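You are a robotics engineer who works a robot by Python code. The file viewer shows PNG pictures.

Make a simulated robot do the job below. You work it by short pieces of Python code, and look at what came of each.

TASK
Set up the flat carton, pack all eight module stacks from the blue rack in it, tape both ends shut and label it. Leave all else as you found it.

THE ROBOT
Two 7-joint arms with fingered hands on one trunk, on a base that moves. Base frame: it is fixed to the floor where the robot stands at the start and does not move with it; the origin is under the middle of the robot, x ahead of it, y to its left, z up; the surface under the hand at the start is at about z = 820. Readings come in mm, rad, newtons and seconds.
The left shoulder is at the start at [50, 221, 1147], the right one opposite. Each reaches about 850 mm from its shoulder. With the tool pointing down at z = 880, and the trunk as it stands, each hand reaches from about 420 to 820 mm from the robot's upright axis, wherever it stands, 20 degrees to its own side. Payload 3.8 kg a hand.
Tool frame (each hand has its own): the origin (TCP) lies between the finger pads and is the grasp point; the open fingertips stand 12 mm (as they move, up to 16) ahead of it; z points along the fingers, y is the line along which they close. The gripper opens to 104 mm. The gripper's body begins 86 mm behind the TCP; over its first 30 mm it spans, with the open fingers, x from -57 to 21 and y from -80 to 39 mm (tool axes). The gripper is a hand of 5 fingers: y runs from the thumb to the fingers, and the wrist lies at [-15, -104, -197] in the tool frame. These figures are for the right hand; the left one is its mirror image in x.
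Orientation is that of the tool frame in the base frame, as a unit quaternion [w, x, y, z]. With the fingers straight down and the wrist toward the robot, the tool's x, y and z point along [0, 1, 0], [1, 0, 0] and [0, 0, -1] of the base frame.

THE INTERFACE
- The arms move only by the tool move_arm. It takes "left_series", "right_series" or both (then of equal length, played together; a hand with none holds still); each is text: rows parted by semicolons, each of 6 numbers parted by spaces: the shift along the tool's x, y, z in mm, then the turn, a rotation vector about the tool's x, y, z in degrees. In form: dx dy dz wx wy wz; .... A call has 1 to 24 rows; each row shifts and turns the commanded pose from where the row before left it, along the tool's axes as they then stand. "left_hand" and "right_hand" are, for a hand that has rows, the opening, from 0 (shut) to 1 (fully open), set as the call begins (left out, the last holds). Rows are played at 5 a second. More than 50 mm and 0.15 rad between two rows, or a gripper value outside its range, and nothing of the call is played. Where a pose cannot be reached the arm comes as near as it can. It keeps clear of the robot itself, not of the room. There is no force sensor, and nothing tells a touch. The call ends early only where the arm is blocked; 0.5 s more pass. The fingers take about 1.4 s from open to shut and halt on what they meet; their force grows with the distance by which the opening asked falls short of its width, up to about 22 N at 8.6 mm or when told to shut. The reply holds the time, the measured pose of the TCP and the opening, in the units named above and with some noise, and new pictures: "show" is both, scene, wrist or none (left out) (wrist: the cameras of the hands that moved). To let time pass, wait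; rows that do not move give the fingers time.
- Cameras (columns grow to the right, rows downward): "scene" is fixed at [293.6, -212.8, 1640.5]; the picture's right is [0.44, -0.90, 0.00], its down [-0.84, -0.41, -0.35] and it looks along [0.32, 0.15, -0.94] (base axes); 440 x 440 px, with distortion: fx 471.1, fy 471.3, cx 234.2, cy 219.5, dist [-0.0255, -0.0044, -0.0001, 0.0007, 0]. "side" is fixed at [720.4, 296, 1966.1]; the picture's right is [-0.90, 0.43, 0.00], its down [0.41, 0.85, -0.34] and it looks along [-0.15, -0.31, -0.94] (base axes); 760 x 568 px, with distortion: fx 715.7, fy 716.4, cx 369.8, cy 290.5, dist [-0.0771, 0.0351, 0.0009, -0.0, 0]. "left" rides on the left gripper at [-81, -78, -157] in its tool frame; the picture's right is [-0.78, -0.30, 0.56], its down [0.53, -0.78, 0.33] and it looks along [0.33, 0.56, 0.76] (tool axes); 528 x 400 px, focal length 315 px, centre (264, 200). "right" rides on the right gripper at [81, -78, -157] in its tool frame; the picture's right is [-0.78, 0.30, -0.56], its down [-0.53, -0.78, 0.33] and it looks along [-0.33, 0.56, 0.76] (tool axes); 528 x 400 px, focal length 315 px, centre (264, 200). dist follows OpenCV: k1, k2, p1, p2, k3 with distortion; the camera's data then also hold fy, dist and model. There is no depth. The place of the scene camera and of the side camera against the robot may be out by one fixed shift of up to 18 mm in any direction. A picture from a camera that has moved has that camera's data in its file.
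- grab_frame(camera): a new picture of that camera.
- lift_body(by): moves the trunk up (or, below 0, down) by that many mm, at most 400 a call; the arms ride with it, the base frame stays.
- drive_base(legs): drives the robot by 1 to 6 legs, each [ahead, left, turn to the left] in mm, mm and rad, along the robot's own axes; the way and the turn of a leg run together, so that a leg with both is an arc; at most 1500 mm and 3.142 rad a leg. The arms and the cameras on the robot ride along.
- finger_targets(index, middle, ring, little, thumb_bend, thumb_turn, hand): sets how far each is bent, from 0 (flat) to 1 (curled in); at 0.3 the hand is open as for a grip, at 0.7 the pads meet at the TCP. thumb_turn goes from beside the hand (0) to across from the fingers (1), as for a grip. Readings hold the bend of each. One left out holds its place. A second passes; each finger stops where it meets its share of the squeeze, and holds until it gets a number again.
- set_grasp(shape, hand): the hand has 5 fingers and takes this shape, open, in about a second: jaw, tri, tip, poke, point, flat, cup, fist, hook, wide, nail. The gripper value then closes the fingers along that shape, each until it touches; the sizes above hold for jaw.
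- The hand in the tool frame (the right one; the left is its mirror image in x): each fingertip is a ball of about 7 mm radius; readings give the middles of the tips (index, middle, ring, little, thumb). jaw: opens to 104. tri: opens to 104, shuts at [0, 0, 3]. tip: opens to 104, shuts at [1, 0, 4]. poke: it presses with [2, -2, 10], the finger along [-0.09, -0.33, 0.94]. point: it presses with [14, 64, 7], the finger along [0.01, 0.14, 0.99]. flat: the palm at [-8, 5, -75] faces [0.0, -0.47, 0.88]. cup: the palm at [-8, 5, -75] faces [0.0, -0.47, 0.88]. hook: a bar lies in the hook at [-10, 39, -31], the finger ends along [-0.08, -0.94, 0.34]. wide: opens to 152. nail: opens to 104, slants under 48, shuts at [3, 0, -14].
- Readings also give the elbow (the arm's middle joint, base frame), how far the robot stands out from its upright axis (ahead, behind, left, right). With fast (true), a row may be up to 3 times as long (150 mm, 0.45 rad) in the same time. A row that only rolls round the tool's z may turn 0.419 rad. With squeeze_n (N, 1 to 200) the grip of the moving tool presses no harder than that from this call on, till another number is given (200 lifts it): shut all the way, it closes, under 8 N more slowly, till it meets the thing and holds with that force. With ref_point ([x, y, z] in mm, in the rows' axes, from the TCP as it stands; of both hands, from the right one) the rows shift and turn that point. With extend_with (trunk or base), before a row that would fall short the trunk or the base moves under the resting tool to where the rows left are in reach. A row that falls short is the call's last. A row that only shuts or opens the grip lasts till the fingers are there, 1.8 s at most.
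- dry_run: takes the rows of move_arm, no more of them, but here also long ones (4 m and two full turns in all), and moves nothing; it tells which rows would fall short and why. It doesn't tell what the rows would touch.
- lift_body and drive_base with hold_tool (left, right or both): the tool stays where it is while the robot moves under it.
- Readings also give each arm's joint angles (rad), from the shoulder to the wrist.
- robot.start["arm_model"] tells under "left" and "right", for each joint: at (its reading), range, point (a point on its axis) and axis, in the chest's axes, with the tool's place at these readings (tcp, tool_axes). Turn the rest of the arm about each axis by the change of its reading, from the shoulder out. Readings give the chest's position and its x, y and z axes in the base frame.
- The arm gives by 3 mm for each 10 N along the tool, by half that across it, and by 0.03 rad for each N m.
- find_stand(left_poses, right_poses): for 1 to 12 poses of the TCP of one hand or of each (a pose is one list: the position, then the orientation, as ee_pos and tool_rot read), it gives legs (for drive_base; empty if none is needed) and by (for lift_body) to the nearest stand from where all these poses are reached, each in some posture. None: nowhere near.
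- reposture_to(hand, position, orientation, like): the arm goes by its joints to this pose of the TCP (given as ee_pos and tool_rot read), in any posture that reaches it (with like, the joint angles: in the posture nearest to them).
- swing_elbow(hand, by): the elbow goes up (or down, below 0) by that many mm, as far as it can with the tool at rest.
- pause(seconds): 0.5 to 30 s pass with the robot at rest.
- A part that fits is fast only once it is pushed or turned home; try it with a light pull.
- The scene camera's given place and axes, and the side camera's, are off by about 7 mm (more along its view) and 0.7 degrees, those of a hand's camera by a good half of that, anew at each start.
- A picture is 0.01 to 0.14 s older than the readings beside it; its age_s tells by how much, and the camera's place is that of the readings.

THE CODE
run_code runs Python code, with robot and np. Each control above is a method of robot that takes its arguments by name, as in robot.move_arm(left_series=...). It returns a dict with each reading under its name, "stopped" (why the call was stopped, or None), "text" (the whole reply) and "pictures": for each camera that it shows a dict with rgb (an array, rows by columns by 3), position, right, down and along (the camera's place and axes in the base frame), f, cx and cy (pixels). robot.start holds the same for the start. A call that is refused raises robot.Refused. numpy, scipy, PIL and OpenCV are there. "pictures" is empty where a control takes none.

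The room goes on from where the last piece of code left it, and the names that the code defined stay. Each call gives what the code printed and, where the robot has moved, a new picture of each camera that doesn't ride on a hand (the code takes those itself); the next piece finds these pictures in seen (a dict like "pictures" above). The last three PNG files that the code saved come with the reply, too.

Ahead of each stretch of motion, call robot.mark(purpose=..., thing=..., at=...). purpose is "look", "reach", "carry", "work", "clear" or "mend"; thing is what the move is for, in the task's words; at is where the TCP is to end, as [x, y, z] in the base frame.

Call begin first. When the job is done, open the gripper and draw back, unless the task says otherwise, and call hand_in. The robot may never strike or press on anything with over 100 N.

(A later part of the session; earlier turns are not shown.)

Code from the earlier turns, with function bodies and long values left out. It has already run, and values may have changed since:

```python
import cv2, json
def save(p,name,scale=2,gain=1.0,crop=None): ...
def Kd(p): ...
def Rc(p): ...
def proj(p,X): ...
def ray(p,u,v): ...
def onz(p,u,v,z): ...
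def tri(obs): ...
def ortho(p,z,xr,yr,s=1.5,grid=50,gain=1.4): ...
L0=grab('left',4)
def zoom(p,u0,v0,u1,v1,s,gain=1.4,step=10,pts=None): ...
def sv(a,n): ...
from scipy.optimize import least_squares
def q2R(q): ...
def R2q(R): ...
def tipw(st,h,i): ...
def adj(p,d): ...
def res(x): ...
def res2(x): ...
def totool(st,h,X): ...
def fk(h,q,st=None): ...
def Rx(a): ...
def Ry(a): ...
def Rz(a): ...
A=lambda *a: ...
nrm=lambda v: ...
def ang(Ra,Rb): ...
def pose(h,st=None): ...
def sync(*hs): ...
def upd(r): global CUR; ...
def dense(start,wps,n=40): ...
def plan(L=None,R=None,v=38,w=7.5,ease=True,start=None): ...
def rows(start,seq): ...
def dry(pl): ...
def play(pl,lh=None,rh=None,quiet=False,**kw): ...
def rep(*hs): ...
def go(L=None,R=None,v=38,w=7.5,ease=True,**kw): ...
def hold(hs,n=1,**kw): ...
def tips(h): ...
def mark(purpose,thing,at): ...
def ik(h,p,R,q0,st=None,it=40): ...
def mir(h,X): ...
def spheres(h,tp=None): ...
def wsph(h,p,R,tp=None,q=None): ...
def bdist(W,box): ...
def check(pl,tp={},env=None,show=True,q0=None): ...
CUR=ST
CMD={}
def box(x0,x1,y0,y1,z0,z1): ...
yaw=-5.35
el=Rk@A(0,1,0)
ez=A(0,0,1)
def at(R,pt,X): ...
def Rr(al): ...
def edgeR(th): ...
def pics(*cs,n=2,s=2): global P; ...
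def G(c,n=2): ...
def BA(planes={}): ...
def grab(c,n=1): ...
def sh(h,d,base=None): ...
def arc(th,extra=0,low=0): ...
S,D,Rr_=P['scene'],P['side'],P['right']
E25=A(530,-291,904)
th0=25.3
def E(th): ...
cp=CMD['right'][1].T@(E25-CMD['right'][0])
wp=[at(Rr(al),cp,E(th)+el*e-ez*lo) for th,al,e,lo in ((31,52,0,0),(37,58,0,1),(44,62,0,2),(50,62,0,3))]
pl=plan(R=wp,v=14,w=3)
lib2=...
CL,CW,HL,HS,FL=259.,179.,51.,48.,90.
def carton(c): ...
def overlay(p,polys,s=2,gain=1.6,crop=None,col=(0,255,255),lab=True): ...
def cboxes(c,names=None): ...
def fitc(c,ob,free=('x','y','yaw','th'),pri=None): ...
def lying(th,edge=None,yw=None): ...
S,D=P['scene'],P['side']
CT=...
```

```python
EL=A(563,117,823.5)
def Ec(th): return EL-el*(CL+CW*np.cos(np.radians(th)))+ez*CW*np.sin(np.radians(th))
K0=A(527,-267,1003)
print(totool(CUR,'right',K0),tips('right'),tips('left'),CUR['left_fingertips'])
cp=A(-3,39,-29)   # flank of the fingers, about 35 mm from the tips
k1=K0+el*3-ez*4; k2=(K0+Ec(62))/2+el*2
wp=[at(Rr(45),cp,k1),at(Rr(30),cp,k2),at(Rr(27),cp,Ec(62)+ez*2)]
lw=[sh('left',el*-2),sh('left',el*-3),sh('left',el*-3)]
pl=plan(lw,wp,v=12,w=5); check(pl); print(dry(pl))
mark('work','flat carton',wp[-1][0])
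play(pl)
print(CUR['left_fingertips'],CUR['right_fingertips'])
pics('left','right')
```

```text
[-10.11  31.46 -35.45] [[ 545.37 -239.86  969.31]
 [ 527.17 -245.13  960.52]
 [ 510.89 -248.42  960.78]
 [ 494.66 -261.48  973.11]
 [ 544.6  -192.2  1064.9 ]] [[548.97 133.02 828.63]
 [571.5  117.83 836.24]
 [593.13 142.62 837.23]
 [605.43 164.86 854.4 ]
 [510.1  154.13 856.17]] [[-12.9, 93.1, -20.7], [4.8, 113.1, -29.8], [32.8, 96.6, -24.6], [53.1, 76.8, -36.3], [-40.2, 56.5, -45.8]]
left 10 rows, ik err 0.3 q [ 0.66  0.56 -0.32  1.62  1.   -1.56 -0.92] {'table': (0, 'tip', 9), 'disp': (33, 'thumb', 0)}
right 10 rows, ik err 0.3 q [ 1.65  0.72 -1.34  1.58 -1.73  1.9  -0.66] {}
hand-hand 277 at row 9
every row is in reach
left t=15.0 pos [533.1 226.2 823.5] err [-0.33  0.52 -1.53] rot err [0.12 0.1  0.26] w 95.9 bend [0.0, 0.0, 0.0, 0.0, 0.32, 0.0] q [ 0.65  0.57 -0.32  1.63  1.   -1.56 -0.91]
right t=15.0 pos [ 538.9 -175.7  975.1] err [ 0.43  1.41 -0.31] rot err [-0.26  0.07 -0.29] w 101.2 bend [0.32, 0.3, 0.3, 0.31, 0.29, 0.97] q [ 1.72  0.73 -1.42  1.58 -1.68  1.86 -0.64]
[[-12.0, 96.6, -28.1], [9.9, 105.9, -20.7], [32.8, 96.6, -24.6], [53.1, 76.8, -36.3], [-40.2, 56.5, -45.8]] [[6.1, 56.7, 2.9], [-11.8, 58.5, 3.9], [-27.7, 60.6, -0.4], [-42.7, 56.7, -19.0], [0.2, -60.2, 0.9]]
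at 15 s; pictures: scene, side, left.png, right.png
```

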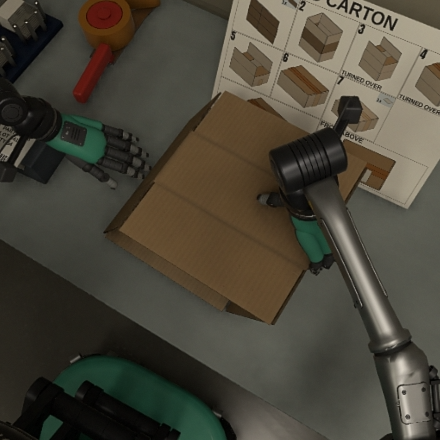

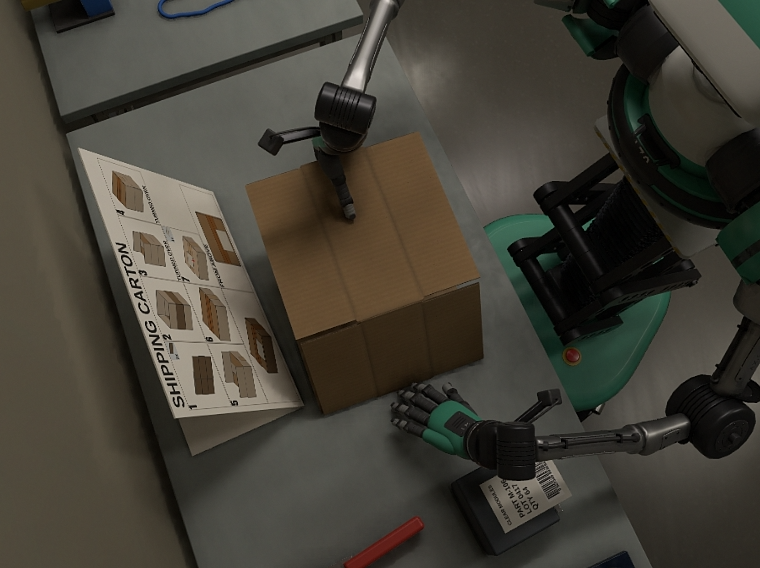

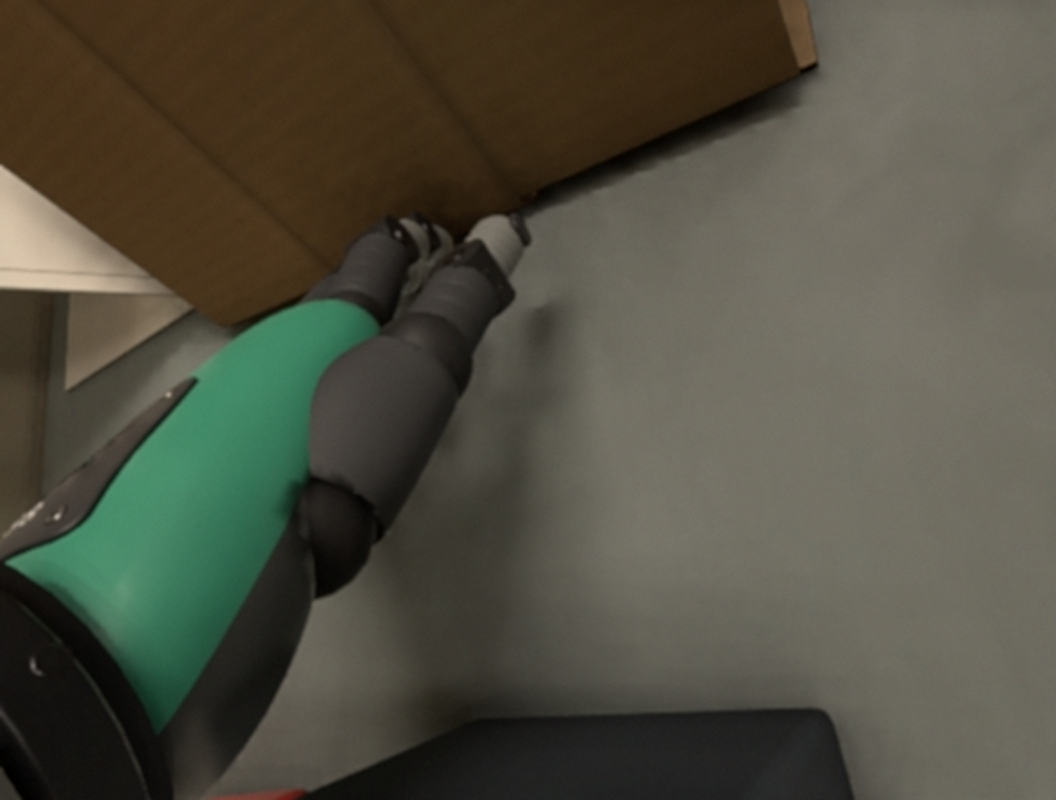

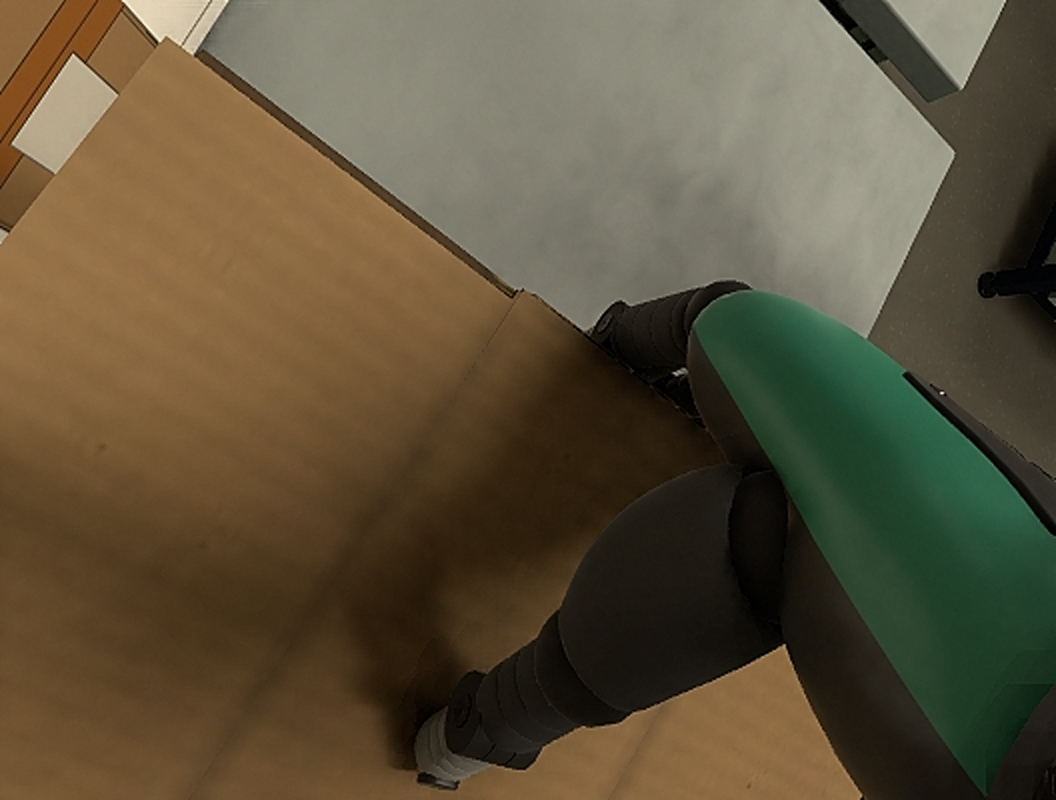

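```python
S,D=P['scene'],P['side']
CT=fitc(lying(62,A(563,117,823.5)),[(S,'Bm',2,121,231),(S,'Bm',3,271,324),(S,'Bp',2,223,91),(D,'Bm',3,418,132),(D,'Bp',3,246,185),(D,'Bm',2,480,277),(D,'Am',2,483,358),(D,'Ap',2,322,412),(S,'Am',2,106,235)],('x','y','z','yaw','roll','th'))
print(carton(CT)['C'],carton(CT)['B'],tips('right'))
wp=[at(Rr(a),cp,Ec(t)+ez*z) for t,a,z in ((72,27,3),(82,26,4),(91,25,4),(100,24,5))]
pl=plan(R=wp,v=16); check(pl); print(dry(pl))
mark('work','flat carton',wp[-1][0])
play(pl); rep('left')
print(CUR['left_fingertips'],CUR['right_fingertips'])
pics('left','right')
```

```text
fit rms 0.99 t [543.84 -56.43 905.56] th 119.1 {'x': -3.2, 'y': -2.7, 'z': 3.0, 'yaw': -0.8, 'roll': -2.5, 'th': 1.1}
[[ 511.69  117.4   818.06]
 [ 483.83 -139.86  829.19]
 [ 585.23 -150.83  829.6 ]
 [ 613.1   106.43  818.47]] [[ 474.57 -219.29  992.65]
 [ 502.44   37.96  981.52]
 [ 603.85   26.99  981.93]
 [ 575.98 -230.26  993.06]] [[ 540.1  -225.39  947.  ]
 [ 522.17 -224.78  945.31]
 [ 505.97 -227.01  948.22]
 [ 490.58 -230.4   966.6 ]
 [ 544.45 -121.81 1001.38]]
right 9 rows, ik err 0.3 q [ 1.82  0.38 -1.51  1.36 -1.61  1.88 -0.51] {}
hand-hand 202 at row 8
every row is in reach
right t=17.4 pos [549.  -63.3 993.7] err [-0.16 -0.31 -0.45] rot err [-0.32  0.13 -0.13] w 92.9 bend [0.35, 0.31, 0.3, 0.34, 0.36, 0.97] q [ 1.88  0.37 -1.61  1.35 -1.53  1.83 -0.51]
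left t=17.4 pos [532.5 224.7 823.9] err [-0.93 -0.98 -1.13] rot err [0.02 0.11 0.03] w 0.0 bend [0.02, 0.0, 0.0, 0.0, 0.32, 0.0] q [ 0.65  0.56 -0.31  1.63  0.99 -1.56 -0.92]
[[-11.5, 93.5, -20.0], [11.2, 106.0, -19.1], [32.8, 96.6, -24.6], [53.1, 76.8, -36.3], [-40.2, 56.5, -45.8]] [[5.7, 52.2, 4.0], [-11.1, 57.9, 4.1], [-27.7, 60.6, -0.4], [-41.1, 55.2, -18.4], [0.9, -56.8, 2.4]]
at 19 s; pictures: scene, side, left.png, right.png
```

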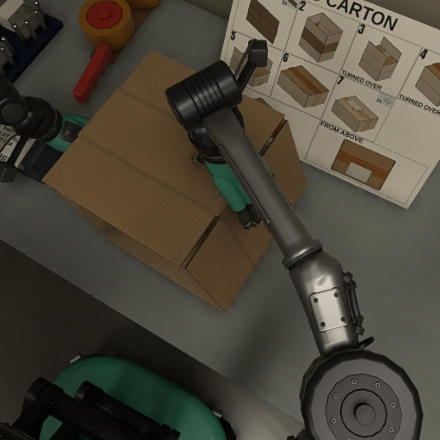

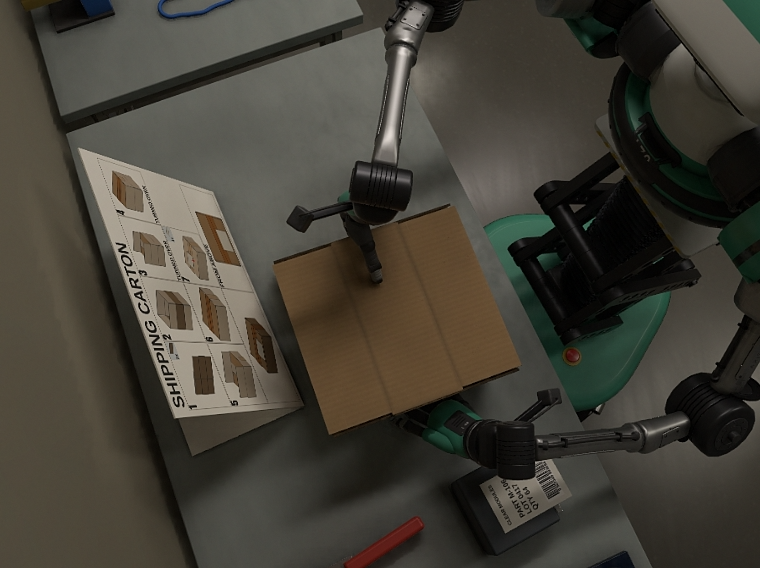

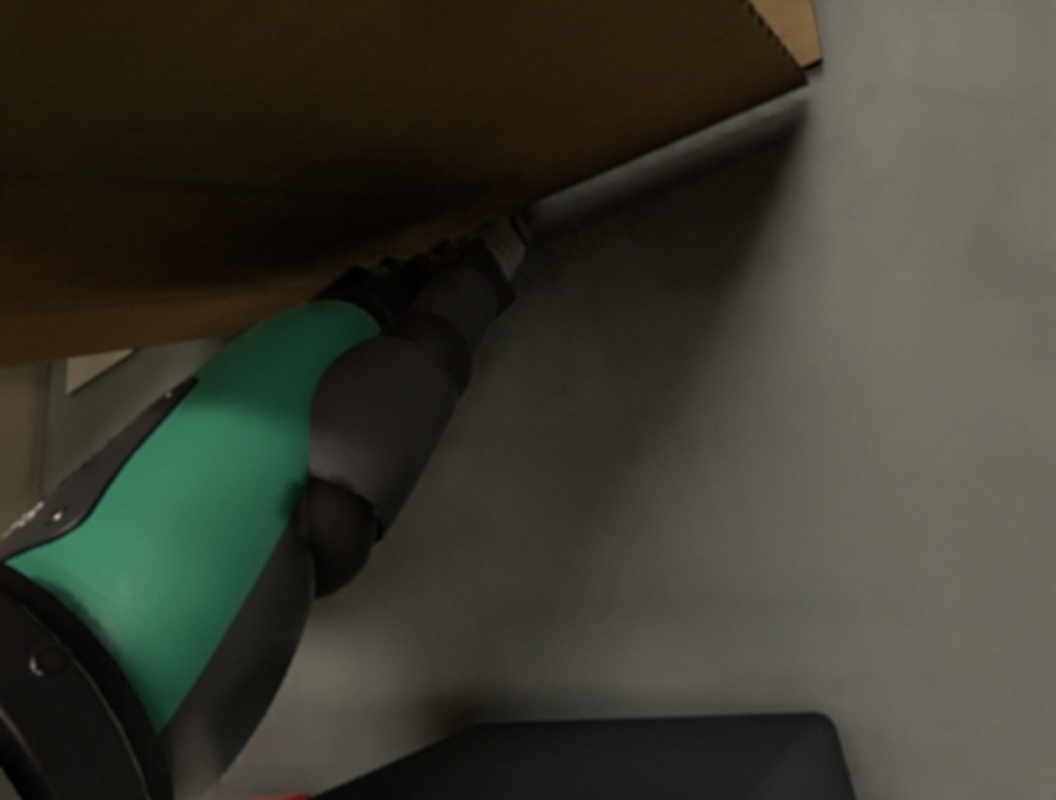

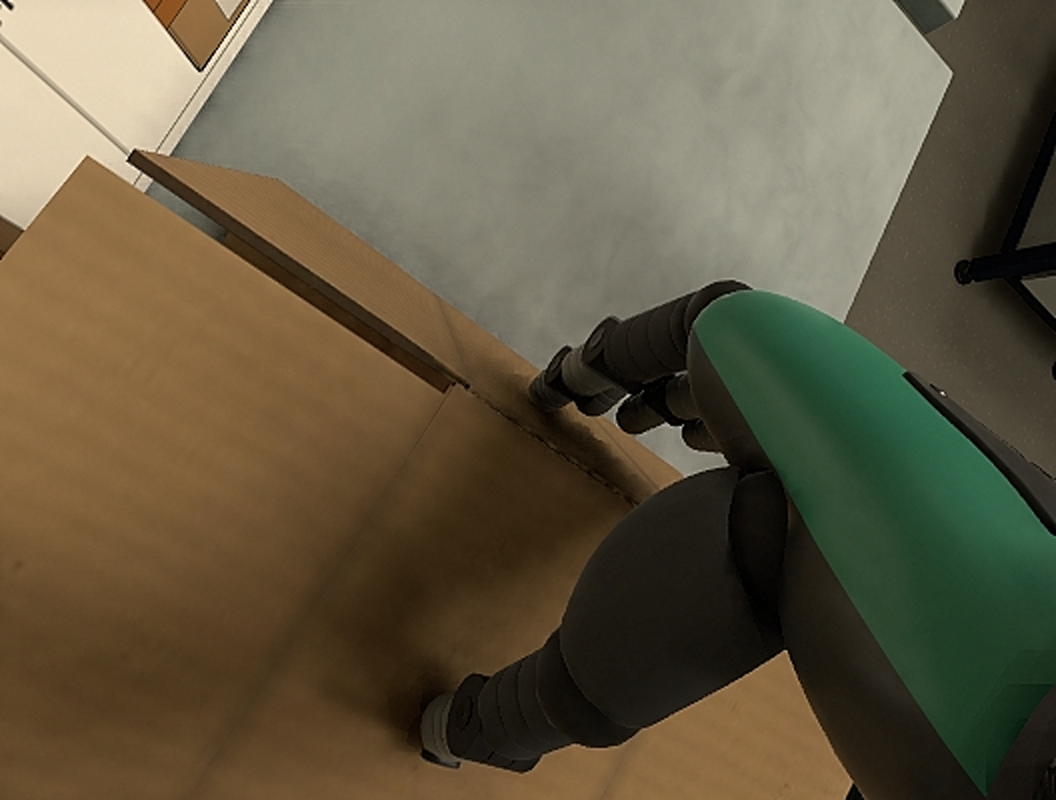

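```python
S,D=P['scene'],P['side']
CT=fitc(lying(103,A(563,117,823.5)),[(S,'Bm',2,43,181),(S,'Bm',3,182,267),(S,'Bp',2,153,49),(S,'Bp',3,280,111),(D,'Bm',3,454,207),(D,'Bp',3,274,264),(D,'Bm',2,521,366),(D,'Bp',2,331,433),(S,'Cm',3,106,235),(S,'Cm',2,221,308)],('x','y','z','yaw','roll','th'))
print(carton(CT)['C'],carton(CT)['B'],tips('right'))
wp=[at(Rr(25),cp,Ec(97)+ez*13),at(Rr(26),cp,Ec(84)+ez*16)]
mark('clear','flat carton',wp[-1][0])
go(R=wp,v=16)
print(CUR['right_fingertips'])
pics('left','right')
```

```text
fit rms 1.70 t [551.7   17.58 915.05] th 74.6 {'x': -1.1, 'y': 9.5, 'z': 4.3, 'yaw': -0.7, 'roll': -4.0, 'th': -2.4}
[[ 511.99  121.76  819.65]
 [ 484.85 -135.2   837.49]
 [ 586.29 -145.87  838.15]
 [ 613.43  111.09  820.31]] [[ 489.96  -75.93 1009.79]
 [ 517.11  181.02  991.95]
 [ 618.55  170.35  992.61]
 [ 591.4   -86.6  1010.45]] [[ 550.22 -109.83  969.07]
 [ 533.   -113.38  966.72]
 [ 516.07 -116.06  969.78]
 [ 502.54 -117.05  988.46]
 [ 554.99  -10.65 1014.31]]
right t=20.7 pos [ 546.1 -111.  1009.3] err [1.55 1.22 0.75] rot err [-0.42  0.36 -0.22] w 100.3 bend [0.38, 0.3, 0.3, 0.34, 0.3, 0.97] q [ 1.96  0.53 -1.66  1.45 -1.47  1.8  -0.57]
[[5.9, 48.3, 4.3], [-11.4, 58.9, 3.8], [-27.7, 60.6, -0.4], [-41.1, 55.2, -18.4], [-0.1, -58.3, 2.3]]
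at 21 s; pictures: scene, side, left.png, right.png
```

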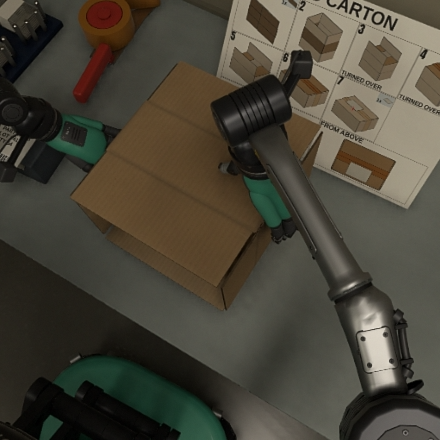

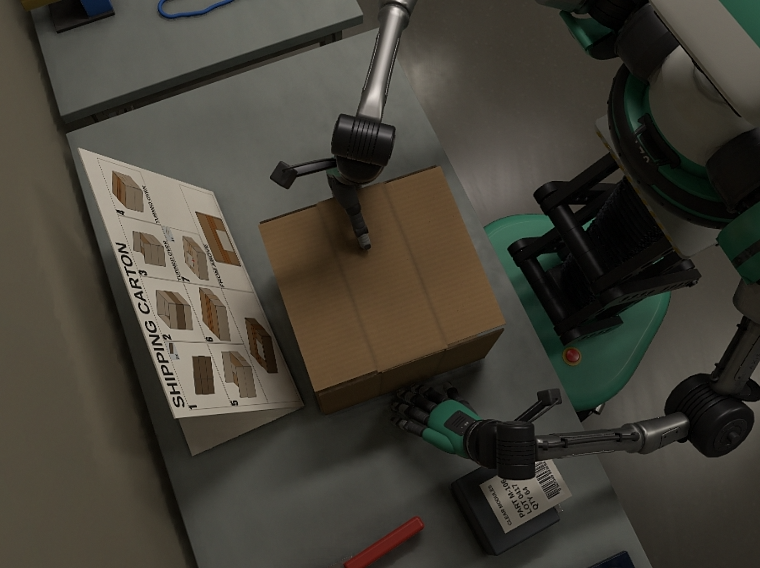

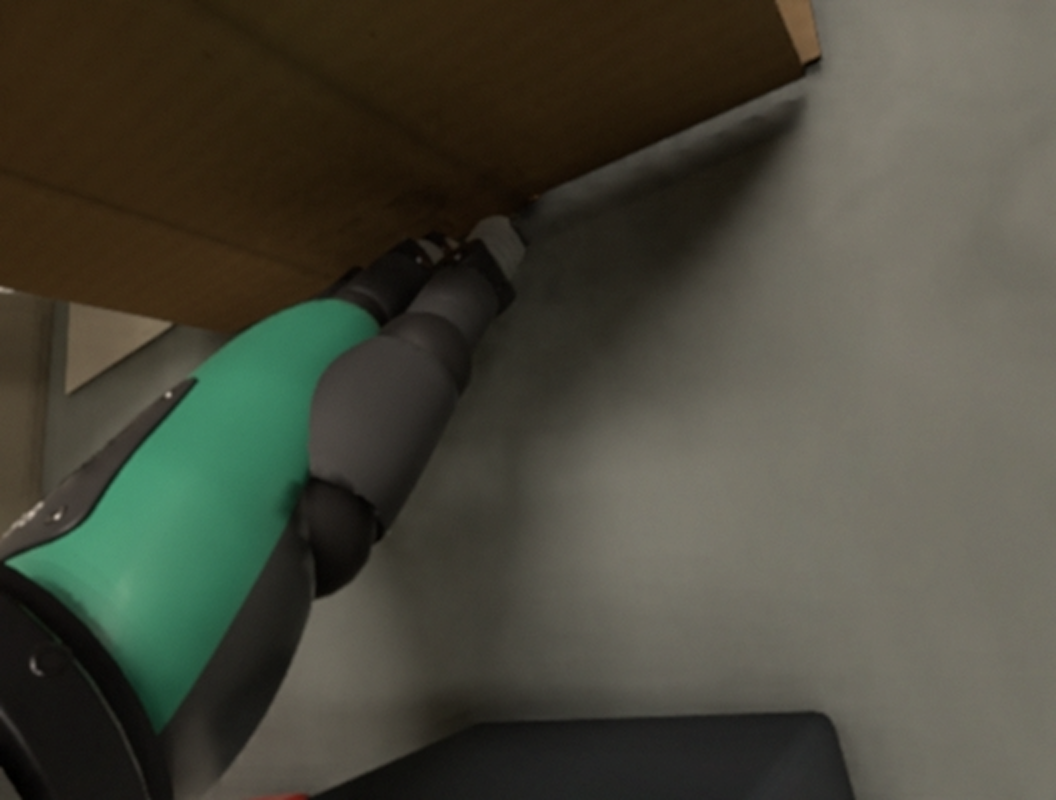

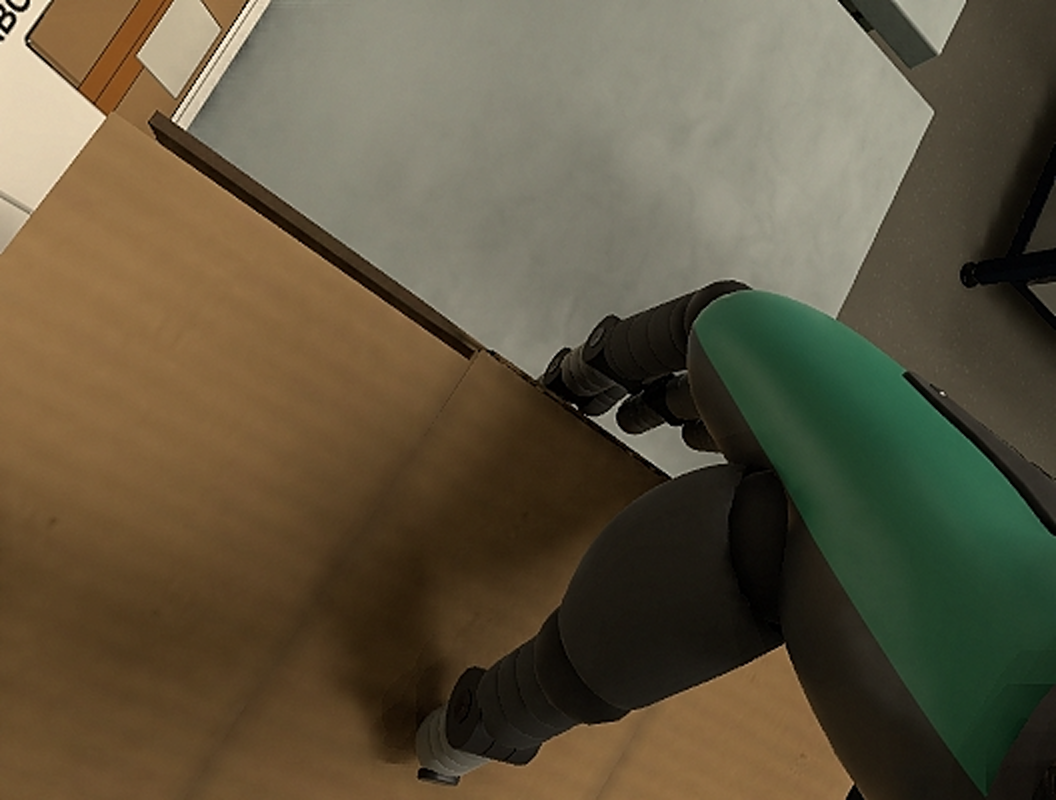

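```python
S,D=P['scene'],P['side']
CT=fitc(lying(88,A(563,117,823.5)),[(S,'Bm',2,71,198),(S,'Bm',3,217,286),(S,'Bp',2,181,61),(D,'Bm',3,440,167),(D,'Bp',3,260,225),(D,'Bm',2,505,324),(D,'Bp',2,316,391),(S,'Cm',3,106,235),(S,'Cm',2,224,310),(D,'Cp',3,322,413),(D,'Cm',3,484,358)],('x','y','z','yaw','roll','th','Bm','Bp'))
print(carton(CT)['C'],carton(CT)['B'])
W,N=wsph('left',*pose('left'),q=np.array(CUR['left_joint angles']))
for th in (110,120,130):
    print(th,{n:(round(bdist(W,b).min()),N[bdist(W,b).argmin()]) for n,b in cboxes(lying(th,A(563,117,823.5)),['A','Am','Ap']).items()}, {n:round(bdist(W[[i for i,x in enumerate(N) if x in('cam','wrist','flange','palm')]],b).min()) for n,b in cboxes(lying(th,A(563,117,823.5)),['A','Am','Bm']).items()})
def EcR(th): return Ec(th)-el*np.interp(th,[85,100,125],[0,8,22])
wp=[at(Rr(a),cp,EcR(t)+ez*z) for t,a,z in ((95,25,7),(105,25,5),(114,25,4),(122,25,4))]
pl=plan(R=wp,v=20); check(pl); print(dry(pl))
```

```text
fit rms 1.11 t [548.1  -13.33 916.08] th 94.0 {'x': -2.5, 'y': 1.7, 'z': 3.1, 'yaw': -0.7, 'roll': -4.0, 'th': 2.0, 'Bm': -3.2, 'Bp': -3.9}
[[ 511.52  120.4   815.63]
 [ 484.4  -136.55  833.49]
 [ 585.84 -147.21  834.15]
 [ 612.96  109.74  816.29]] [[ 483.23 -136.41 1015.88]
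 [ 510.35  120.55  998.02]
 [ 611.79  109.89  998.67]
 [ 584.67 -147.07 1016.54]]
110 {'A': (-4, 'tip'), 'Ap': (19, 'tip'), 'Am': (5, 'ttip')} {'Bm': 33, 'A': 16, 'Am': 16}
120 {'A': (-6, 'tip'), 'Ap': (17, 'tip'), 'Am': (-1, 'ttip')} {'Bm': 7, 'A': -3, 'Am': -1}
130 {'A': (-20, 'palm'), 'Ap': (12, 'tip'), 'Am': (-23, 'palm')} {'Bm': -17, 'A': -20, 'Am': -23}
right 6 rows, ik err 0.2 q [ 1.84  0.26 -1.62  1.27 -1.54  1.78 -0.48] {}
hand-hand 154 at row 5
every row is in reach
at 21 s; pictures: scene, side
```

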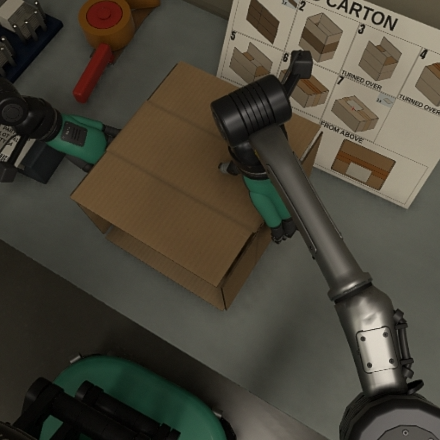

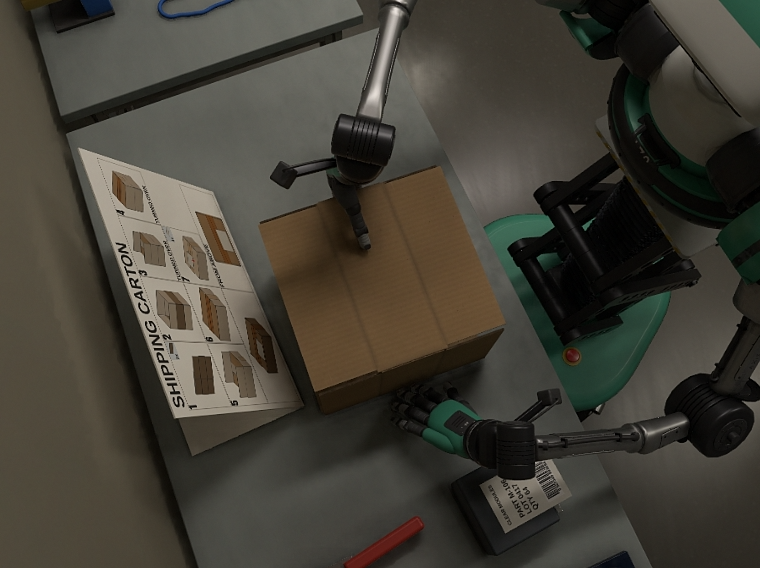

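```python
wp=[at(Rr(a),cp,EcR(t)+ez*z) for t,a,z in ((95,25,5),(105,26,2),(112,27,0),(118,28,-1))]
mark('work','flat carton',wp[-1][0])
go(R=wp,v=20); rep('left'); pics(); save(P['scene'],'a.png',2,1.6)
wp=[at(Rr(a),cp,EcR(t)+ez*z) for t,a,z in ((106,27,3),(94,27,5),(80,28,5))]
mark('clear','flat carton',wp[-1][0])
go(R=wp,v=24); print(CUR['right_fingertips'])
pics('right','left')
```

```text
right t=22.4 pos [552.4 -26.8 972.5] err [-0.07  0.84 -0.75] rot err [-0.68  0.   -0.21] w 101.3 bend [0.35, 0.3, 0.3, 0.34, 0.3, 0.97] q [ 1.87  0.3  -1.67  1.3  -1.49  1.71 -0.49]
left t=22.4 pos [532.9 225.7 823.7] err [-0.53  0.02 -1.33] rot err [0.01 0.1  0.14] w 0.0 bend [0.0, 0.01, 0.0, 0.0, 0.32, 0.0] q [ 0.65  0.55 -0.32  1.62  0.99 -1.56 -0.93]
right t=24.2 pos [ 543.  -123.6  997.8] err [-0.42  0.66  0.32] rot err [-0.67  0.14 -0.29] w 103.5 bend [0.3, 0.3, 0.3, 0.34, 0.3, 0.97] q [ 1.92  0.59 -1.66  1.5  -1.49  1.76 -0.58]
[[5.5, 59.1, 2.4], [-11.4, 58.9, 3.8], [-27.7, 60.6, -0.4], [-41.1, 55.2, -18.4], [-0.1, -58.3, 2.3]]
at 24 s; pictures: scene, side, a.png, right.png, left.png
```

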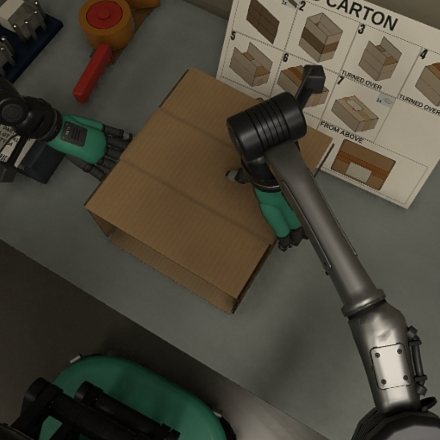

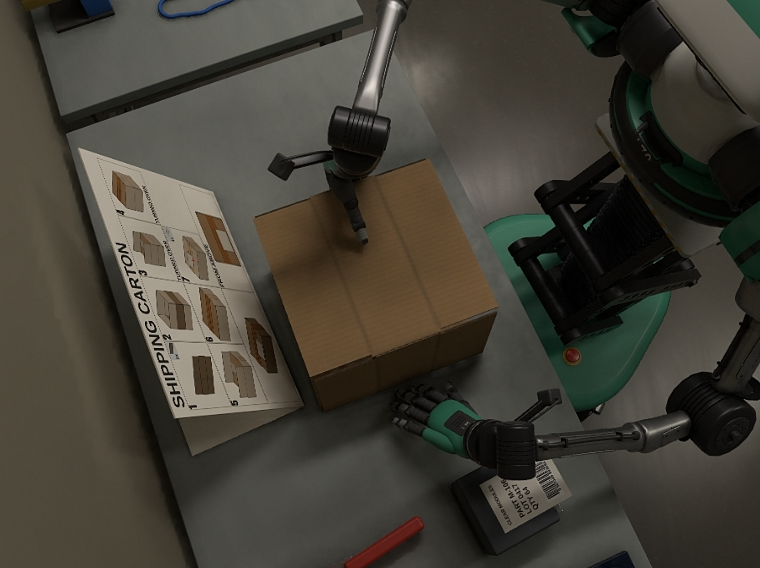

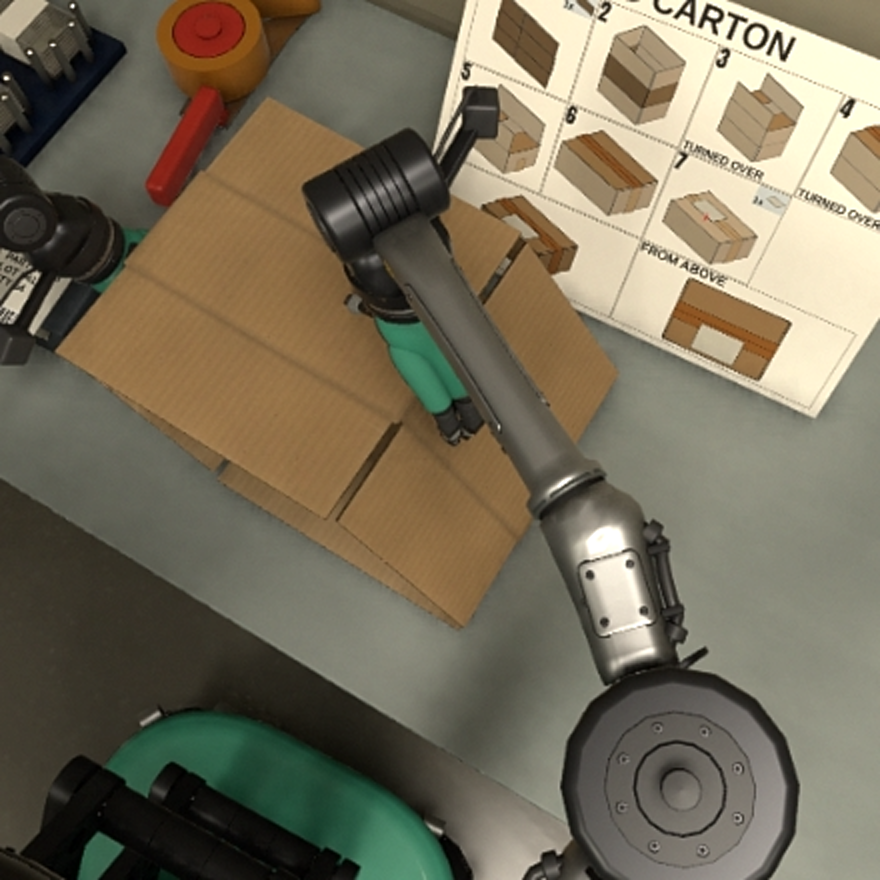

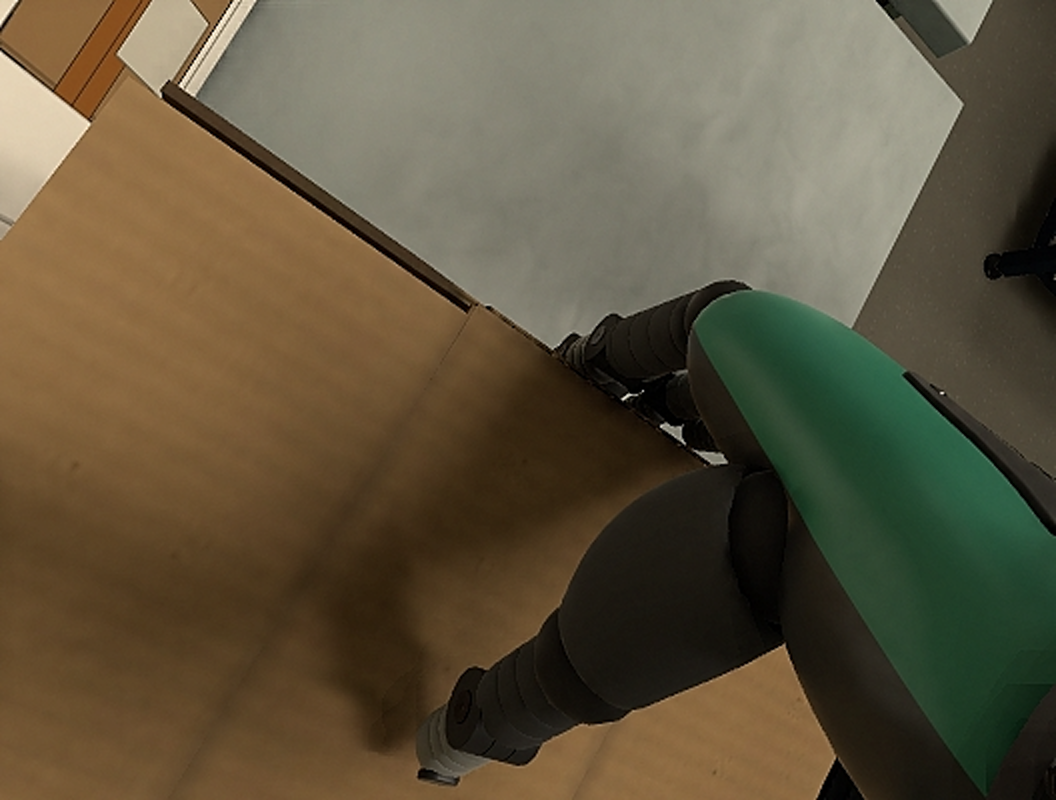

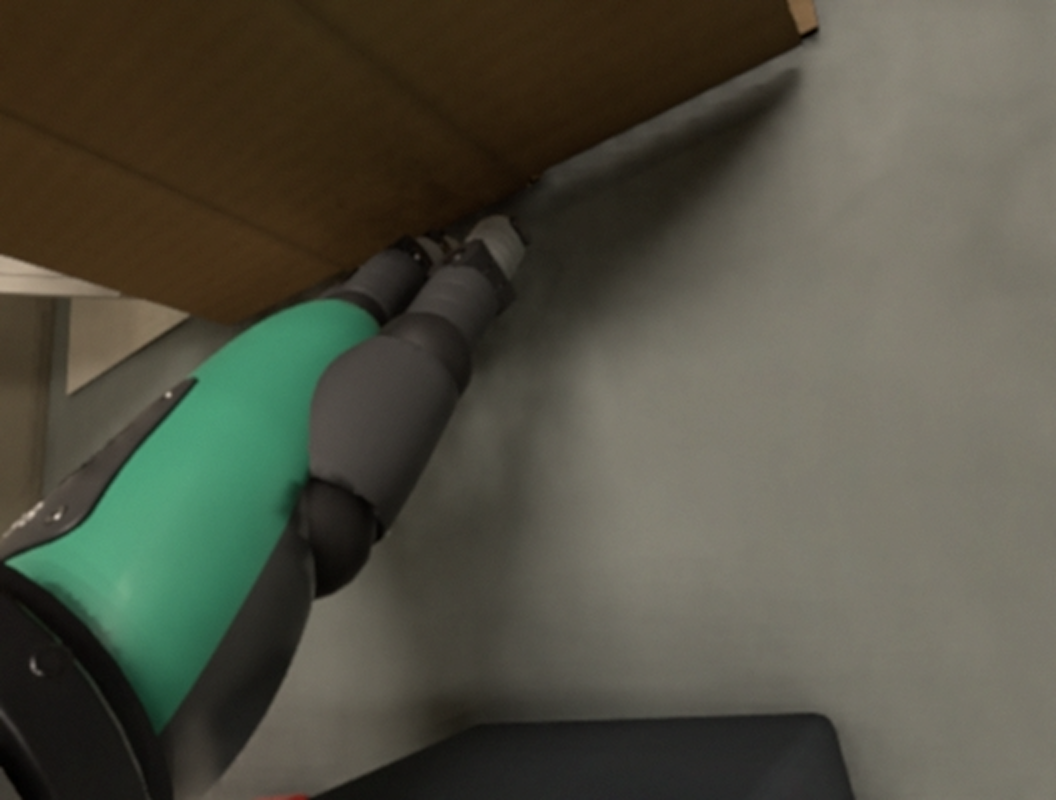

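```python
S,D=P['scene'],P['side']
CT=fitc(lying(80,A(563,110,823.5)),[(S,'Bm',2,84,208),(S,'Bm',3,234,297),(S,'Bp',2,192,69),(D,'Bm',3,426,159),(D,'Bp',3,254,218),(D,'Bm',2,497,306),(D,'Bp',2,310,375),(S,'Cm',3,109,238),(S,'Cm',2,232,314),(D,'Cp',3,322,410),(D,'Cm',3,482,353),(P['right'],'Bp',3,64,37),(P['right'],'B',3,237,153),(P['left'],'Cm',3,408,16)],('x','y','z','yaw','roll','th','Bm','Bp'))
print(carton(CT)['C'],carton(CT)['B'])
W,N=wsph('right',*pose('right')); print({n:(round(bdist(W,b).min(),1),N[bdist(W,b).argmin()]) for n,b in cboxes(CT,['B','D']).items()})
sv(overlay(S,carton(CT),3,crop=(50,40,380,340)),'a.png'); sv(overlay(D,carton(CT),3,crop=(220,100,540,450)),'b.png'); sv(zoom(P['right'],200,120,370,250,7,3),'c.png')
```

```text
fit rms 1.50 t [547.78 -29.67 914.67] th 96.0 {'x': -1.7, 'y': 4.7, 'z': 3.0, 'yaw': 0.1, 'roll': -0.8, 'th': -4.0, 'Bm': 1.9, 'Bp': 0.8}
[[ 509.59  111.99  822.07]
 [ 486.08 -145.92  825.49]
 [ 587.66 -155.18  825.62]
 [ 611.17  102.73  822.19]] [[ 484.39 -162.07 1007.15]
 [ 507.9    95.84 1003.72]
 [ 609.48   86.58 1003.85]
 [ 585.97 -171.33 1007.28]]
{'D': (np.float64(-0.9), 'finger'), 'B': (np.float64(3.8), 'finger')}
at 24 s; pictures: a.png, b.png, c.png
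```

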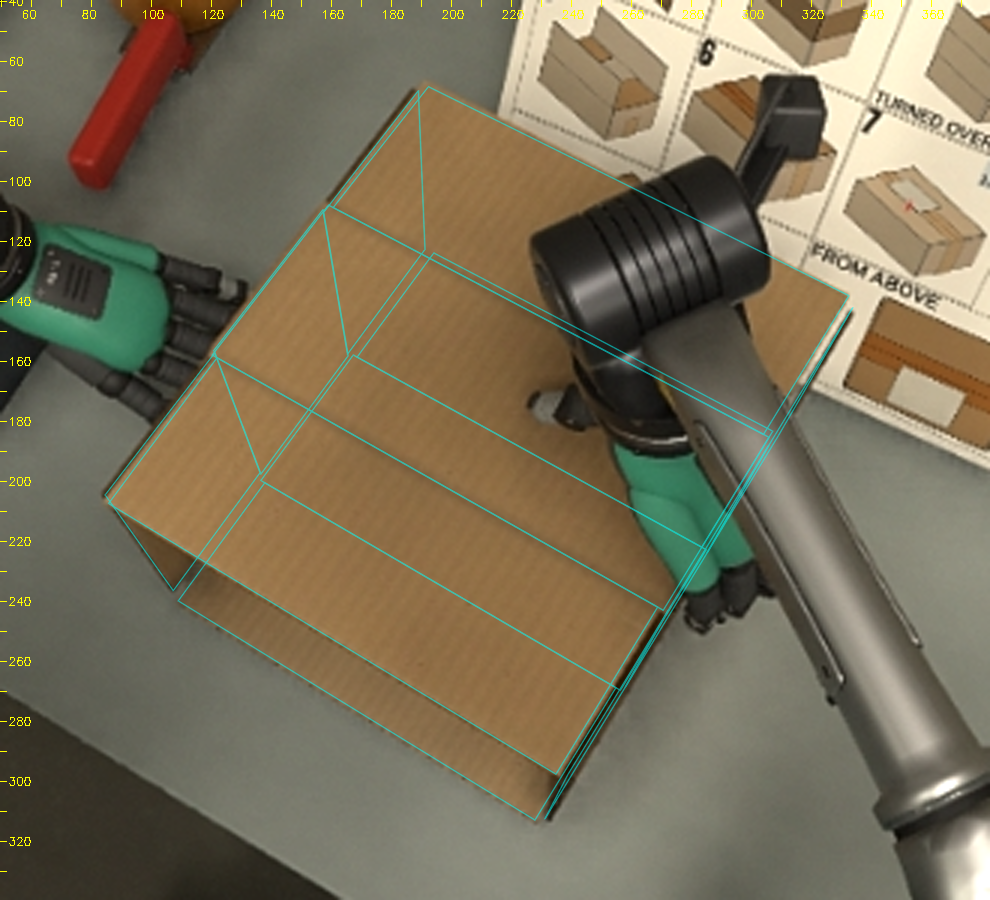

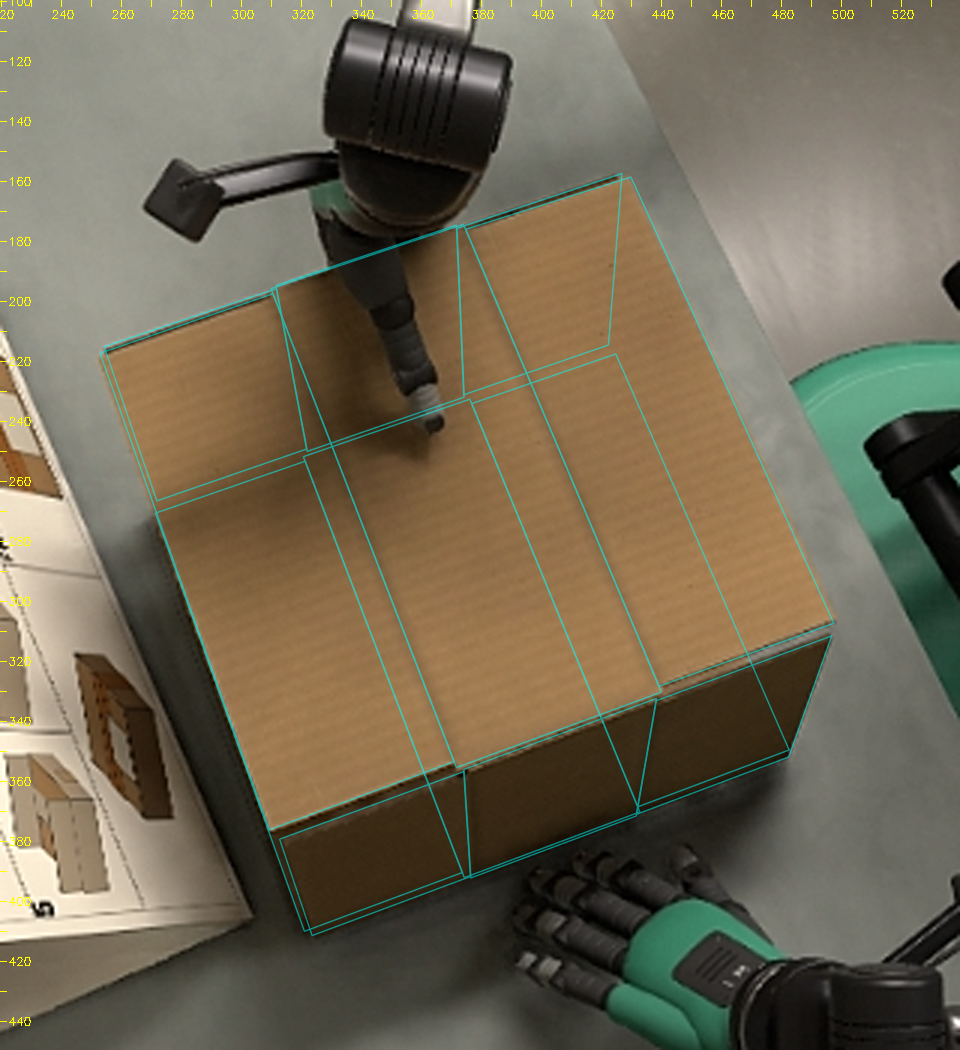

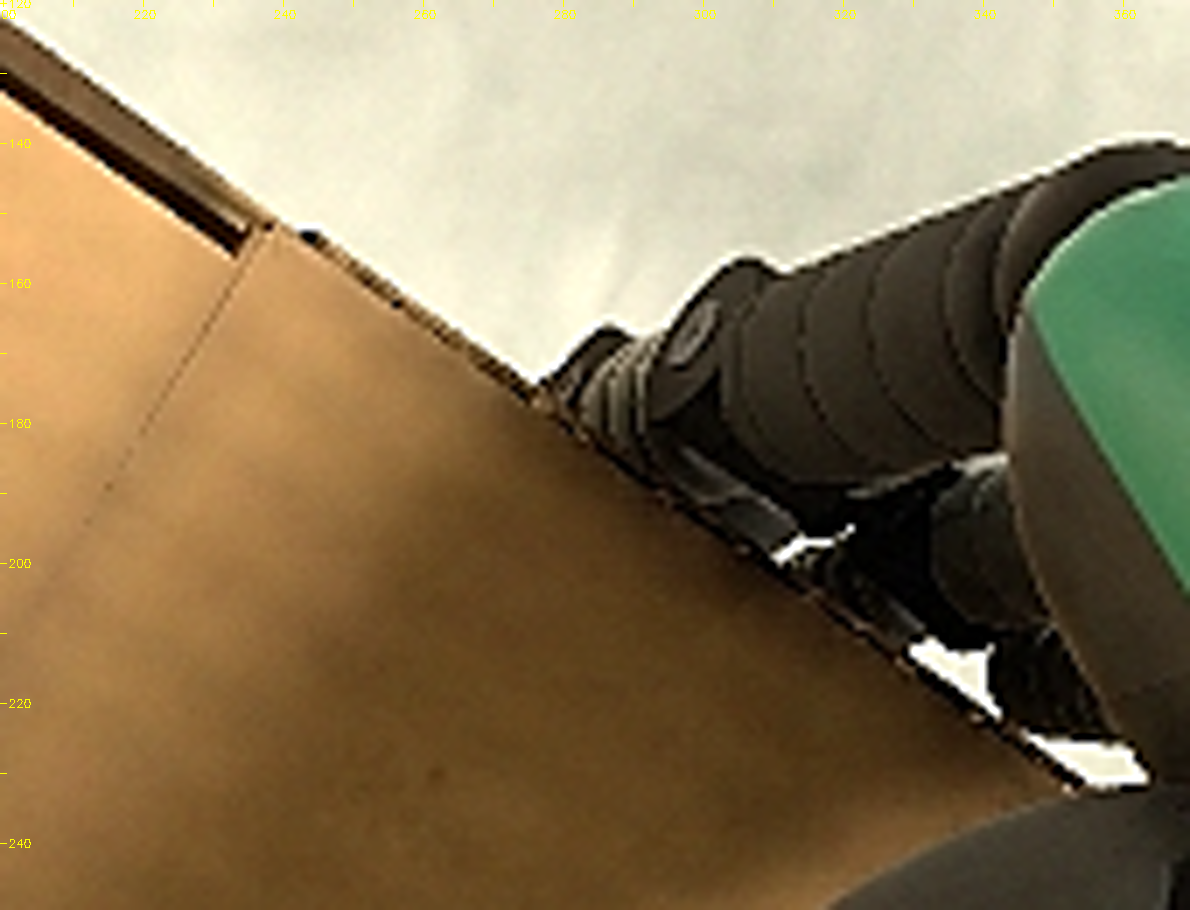

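```python
sv(zoom(L0,120,45,250,230,7,2.3),'a.png')
S=G('scene',10)
sv(zoom(S,60,0,175,110,10,2.2),'b.png')
sv(zoom(S,0,0,75,100,12,2.2),'c.png')
```

```text
at 24 s; pictures: a.png, b.png, c.png
```

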